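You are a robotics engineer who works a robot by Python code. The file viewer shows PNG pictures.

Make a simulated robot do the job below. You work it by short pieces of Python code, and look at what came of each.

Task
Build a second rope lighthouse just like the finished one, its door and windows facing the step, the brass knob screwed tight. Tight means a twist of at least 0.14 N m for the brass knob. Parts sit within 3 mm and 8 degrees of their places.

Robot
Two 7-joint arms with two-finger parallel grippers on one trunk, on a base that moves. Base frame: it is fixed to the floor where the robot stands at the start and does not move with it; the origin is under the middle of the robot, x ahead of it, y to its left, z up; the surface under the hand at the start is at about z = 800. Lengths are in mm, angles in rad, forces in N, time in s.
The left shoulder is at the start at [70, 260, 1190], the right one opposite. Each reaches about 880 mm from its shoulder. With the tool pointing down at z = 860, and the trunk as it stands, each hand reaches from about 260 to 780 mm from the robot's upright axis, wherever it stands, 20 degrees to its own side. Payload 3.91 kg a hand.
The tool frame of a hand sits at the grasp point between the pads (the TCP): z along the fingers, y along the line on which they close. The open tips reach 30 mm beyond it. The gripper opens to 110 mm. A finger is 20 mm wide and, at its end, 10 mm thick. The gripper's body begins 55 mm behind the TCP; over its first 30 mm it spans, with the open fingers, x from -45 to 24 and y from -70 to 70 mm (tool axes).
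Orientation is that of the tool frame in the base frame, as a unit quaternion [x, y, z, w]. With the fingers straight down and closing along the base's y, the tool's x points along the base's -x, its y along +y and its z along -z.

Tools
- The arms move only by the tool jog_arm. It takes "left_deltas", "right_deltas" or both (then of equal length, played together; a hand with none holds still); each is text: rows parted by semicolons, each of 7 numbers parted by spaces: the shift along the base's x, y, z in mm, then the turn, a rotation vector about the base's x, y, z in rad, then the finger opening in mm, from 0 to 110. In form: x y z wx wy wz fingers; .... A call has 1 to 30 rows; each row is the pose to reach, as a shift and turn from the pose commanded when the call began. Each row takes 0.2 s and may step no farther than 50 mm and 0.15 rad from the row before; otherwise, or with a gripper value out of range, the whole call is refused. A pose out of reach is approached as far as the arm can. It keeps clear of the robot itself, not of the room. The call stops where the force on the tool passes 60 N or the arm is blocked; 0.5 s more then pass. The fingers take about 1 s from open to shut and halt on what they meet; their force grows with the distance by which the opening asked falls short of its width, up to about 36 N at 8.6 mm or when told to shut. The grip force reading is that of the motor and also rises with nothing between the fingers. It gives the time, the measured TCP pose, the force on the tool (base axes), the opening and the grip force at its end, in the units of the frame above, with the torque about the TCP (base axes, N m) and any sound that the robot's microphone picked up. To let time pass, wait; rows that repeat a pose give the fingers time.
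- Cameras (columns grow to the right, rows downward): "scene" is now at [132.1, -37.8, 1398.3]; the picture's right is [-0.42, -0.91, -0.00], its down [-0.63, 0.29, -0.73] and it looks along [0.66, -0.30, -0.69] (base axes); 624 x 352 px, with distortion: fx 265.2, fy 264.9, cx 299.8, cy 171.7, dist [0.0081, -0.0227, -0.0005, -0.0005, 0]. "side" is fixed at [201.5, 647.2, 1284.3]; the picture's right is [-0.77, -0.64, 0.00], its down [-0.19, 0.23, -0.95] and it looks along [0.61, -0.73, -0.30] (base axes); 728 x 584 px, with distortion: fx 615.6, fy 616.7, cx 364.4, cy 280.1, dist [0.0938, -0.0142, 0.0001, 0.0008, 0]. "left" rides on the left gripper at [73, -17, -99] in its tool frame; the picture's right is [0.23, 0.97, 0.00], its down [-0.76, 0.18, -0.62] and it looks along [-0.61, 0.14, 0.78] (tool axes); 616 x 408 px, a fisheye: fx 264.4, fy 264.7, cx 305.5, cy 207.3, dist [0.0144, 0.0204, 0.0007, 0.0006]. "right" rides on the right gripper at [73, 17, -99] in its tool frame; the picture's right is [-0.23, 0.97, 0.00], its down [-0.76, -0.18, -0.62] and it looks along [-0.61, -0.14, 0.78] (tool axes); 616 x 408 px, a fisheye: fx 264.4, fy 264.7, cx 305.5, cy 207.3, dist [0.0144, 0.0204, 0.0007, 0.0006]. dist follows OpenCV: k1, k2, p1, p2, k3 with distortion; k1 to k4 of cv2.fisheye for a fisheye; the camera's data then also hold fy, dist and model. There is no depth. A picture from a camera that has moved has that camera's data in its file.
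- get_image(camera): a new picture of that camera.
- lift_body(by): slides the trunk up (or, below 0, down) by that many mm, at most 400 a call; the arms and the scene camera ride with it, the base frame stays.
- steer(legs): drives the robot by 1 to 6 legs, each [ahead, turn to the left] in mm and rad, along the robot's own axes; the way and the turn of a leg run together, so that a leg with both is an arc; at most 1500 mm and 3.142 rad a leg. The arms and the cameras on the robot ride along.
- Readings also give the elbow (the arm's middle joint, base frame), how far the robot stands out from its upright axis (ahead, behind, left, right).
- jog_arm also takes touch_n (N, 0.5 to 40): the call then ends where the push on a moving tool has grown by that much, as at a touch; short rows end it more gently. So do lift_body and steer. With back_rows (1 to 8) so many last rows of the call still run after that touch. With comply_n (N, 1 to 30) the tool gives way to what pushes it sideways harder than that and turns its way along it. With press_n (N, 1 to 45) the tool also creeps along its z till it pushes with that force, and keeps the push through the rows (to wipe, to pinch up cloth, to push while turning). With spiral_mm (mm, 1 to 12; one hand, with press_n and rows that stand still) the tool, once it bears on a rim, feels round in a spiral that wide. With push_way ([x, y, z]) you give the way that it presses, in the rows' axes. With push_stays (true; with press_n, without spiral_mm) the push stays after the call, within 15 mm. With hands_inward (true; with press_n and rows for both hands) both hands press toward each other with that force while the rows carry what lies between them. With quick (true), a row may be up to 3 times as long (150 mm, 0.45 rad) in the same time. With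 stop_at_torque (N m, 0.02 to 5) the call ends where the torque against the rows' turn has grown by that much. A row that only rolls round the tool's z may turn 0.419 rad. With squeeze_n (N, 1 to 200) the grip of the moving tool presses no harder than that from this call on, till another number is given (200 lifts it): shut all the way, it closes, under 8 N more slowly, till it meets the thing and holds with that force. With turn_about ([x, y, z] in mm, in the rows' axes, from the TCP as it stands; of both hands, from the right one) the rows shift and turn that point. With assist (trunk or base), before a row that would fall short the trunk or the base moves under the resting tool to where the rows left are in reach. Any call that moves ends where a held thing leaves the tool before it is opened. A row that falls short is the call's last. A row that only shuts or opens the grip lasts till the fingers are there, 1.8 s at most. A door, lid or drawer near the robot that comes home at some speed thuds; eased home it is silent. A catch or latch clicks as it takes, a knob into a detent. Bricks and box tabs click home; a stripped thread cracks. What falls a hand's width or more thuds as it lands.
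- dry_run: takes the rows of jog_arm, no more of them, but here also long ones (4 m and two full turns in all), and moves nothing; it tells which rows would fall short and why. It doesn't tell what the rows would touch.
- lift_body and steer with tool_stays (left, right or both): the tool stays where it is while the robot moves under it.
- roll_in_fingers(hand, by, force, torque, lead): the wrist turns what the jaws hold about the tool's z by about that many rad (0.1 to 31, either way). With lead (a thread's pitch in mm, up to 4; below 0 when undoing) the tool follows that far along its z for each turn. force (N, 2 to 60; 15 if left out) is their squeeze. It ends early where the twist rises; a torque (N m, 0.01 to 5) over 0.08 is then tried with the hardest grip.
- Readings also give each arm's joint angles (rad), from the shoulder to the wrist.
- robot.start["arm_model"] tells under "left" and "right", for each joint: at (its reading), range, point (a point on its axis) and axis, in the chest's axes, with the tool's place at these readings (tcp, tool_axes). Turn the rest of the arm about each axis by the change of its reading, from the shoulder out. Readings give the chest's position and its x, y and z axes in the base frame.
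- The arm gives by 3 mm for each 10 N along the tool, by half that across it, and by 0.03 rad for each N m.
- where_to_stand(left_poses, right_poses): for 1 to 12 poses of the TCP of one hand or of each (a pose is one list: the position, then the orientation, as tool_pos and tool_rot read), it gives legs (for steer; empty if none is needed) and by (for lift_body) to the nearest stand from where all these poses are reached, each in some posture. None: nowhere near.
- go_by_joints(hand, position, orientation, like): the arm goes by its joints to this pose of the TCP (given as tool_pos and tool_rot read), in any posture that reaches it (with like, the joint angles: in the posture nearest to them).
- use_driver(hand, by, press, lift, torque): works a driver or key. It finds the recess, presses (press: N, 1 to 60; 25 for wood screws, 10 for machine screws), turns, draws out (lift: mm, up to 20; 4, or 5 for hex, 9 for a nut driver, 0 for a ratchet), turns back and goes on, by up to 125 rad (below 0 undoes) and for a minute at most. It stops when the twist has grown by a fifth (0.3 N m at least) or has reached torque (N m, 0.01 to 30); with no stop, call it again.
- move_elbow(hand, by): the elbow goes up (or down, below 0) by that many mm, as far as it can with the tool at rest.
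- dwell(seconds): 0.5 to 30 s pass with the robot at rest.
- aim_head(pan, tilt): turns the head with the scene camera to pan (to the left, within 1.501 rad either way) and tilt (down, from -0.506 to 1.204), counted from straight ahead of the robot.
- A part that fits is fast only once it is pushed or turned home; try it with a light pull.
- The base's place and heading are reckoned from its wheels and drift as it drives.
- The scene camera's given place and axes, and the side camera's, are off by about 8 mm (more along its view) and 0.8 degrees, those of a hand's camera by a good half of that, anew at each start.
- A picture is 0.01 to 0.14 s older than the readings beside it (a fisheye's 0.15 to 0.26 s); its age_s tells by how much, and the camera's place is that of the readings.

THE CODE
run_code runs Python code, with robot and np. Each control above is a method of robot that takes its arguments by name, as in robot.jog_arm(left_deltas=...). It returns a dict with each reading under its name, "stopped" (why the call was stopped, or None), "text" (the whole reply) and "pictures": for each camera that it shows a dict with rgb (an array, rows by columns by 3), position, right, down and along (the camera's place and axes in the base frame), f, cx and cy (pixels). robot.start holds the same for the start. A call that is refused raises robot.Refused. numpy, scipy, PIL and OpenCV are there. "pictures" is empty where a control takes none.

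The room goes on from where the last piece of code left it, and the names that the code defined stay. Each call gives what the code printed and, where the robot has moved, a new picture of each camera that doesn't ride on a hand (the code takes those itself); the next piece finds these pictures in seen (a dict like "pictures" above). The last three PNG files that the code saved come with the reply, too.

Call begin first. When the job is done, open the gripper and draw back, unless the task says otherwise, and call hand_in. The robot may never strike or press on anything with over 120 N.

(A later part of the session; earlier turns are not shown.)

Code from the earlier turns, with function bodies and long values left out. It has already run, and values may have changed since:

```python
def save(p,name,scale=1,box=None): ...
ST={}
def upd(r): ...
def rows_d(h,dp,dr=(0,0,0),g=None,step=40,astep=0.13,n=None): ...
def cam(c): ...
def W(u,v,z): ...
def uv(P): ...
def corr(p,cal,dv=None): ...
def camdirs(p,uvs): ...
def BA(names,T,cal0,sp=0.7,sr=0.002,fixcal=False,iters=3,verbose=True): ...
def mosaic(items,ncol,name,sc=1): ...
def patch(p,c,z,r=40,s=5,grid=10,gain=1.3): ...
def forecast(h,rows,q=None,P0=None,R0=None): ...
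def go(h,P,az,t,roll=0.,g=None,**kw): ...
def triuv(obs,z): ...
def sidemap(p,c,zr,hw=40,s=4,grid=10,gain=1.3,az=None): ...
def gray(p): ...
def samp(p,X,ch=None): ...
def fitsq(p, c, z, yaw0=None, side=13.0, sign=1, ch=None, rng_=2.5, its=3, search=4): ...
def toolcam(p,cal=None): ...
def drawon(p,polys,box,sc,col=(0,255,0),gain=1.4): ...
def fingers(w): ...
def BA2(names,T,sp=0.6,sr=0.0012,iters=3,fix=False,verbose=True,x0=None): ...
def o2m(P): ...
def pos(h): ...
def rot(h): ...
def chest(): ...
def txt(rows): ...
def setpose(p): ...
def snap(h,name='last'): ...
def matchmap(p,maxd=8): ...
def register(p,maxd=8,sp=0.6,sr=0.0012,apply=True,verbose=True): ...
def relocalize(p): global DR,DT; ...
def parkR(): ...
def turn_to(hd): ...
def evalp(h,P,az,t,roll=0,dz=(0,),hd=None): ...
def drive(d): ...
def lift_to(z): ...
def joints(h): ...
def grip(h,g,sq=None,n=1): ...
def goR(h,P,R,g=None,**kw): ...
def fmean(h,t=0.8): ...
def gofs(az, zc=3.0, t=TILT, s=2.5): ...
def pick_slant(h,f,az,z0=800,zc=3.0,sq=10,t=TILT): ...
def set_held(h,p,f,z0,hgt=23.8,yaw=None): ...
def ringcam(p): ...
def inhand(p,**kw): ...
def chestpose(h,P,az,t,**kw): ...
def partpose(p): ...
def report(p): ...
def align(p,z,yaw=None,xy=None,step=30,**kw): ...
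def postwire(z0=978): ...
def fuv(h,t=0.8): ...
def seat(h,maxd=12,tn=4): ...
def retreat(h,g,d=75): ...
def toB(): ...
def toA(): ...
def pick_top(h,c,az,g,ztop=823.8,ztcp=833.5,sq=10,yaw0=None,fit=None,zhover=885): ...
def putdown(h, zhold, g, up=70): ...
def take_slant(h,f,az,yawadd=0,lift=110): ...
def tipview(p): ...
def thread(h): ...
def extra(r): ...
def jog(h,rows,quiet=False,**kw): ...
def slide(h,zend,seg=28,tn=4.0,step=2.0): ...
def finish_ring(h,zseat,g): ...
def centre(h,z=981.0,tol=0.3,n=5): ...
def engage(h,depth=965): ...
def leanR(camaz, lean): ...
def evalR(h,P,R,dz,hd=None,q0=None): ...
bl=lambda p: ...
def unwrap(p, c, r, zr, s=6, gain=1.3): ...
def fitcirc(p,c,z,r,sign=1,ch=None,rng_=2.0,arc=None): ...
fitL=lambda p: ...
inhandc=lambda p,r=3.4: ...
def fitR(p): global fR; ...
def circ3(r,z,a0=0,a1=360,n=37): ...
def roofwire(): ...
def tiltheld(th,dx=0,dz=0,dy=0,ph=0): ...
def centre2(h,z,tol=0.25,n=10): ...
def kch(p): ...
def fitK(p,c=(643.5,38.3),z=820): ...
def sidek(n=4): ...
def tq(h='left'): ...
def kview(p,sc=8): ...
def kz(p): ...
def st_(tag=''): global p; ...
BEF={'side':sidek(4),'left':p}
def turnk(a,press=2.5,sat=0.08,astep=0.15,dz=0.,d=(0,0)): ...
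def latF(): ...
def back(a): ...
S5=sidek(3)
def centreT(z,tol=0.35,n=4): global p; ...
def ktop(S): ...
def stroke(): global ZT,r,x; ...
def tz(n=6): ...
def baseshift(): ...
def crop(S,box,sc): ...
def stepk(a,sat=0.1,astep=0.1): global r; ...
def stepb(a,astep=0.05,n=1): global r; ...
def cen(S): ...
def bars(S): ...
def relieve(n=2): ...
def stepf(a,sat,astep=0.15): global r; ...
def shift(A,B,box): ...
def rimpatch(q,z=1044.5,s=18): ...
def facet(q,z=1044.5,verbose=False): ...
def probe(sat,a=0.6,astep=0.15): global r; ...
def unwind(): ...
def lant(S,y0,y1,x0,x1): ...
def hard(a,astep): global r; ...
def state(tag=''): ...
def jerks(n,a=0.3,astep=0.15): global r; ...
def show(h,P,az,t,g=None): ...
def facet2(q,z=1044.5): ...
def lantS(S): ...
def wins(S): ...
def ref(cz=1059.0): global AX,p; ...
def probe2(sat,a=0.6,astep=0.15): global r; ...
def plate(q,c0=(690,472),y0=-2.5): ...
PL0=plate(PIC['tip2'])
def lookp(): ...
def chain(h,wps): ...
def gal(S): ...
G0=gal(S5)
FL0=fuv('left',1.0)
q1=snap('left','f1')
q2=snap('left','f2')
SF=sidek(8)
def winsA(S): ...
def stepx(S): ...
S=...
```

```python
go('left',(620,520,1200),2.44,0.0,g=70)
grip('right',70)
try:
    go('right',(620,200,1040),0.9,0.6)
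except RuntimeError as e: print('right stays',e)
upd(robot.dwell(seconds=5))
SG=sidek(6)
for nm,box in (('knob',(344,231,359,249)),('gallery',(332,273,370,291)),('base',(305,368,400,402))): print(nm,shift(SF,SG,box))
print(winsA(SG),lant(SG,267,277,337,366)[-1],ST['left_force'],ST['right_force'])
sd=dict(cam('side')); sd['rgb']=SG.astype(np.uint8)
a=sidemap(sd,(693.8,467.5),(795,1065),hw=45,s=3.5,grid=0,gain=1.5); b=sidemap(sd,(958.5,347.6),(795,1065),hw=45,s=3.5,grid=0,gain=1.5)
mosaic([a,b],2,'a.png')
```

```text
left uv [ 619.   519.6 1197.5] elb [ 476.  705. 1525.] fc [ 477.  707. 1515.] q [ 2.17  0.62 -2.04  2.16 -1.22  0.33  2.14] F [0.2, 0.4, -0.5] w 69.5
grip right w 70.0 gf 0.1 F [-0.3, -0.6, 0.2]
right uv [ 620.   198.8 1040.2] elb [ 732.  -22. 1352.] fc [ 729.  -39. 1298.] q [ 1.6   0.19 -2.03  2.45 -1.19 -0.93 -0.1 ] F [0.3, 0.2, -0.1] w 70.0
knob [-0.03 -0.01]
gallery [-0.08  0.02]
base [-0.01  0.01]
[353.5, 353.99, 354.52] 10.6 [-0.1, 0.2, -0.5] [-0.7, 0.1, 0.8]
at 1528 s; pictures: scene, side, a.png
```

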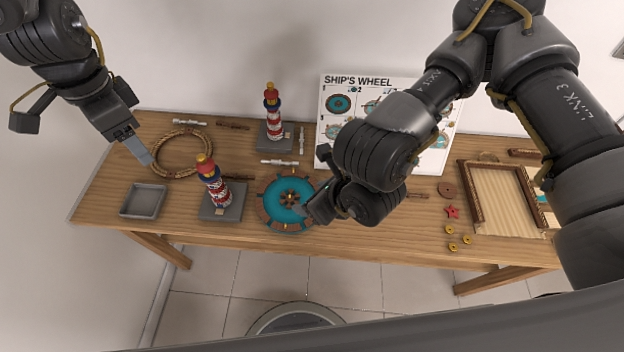

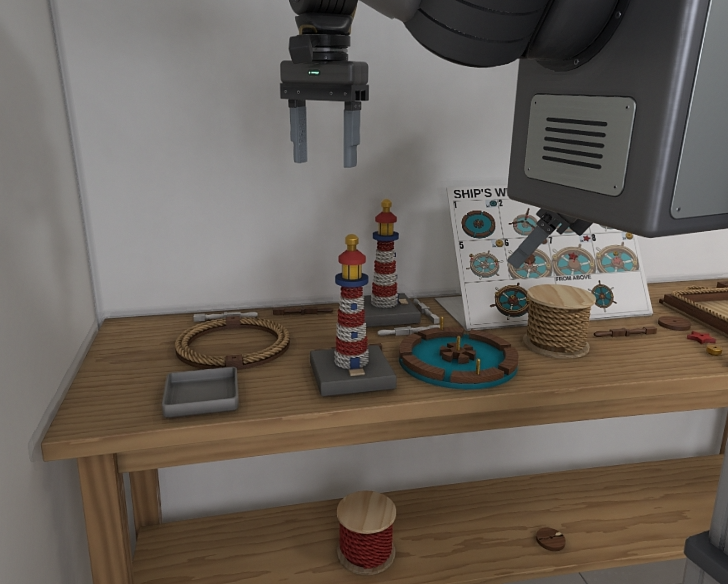

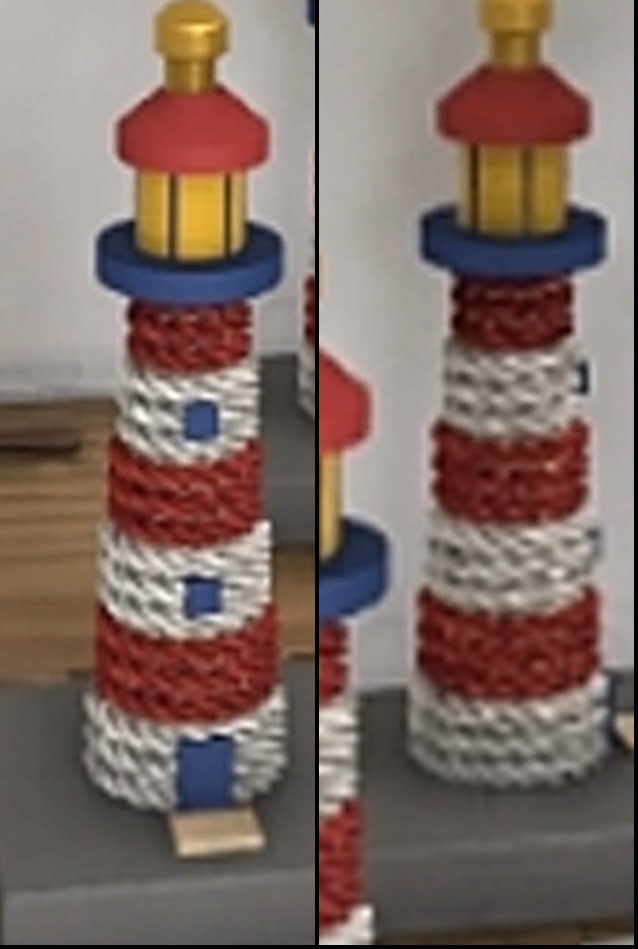

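Request:
hand_in()

```text
Handed in.
```

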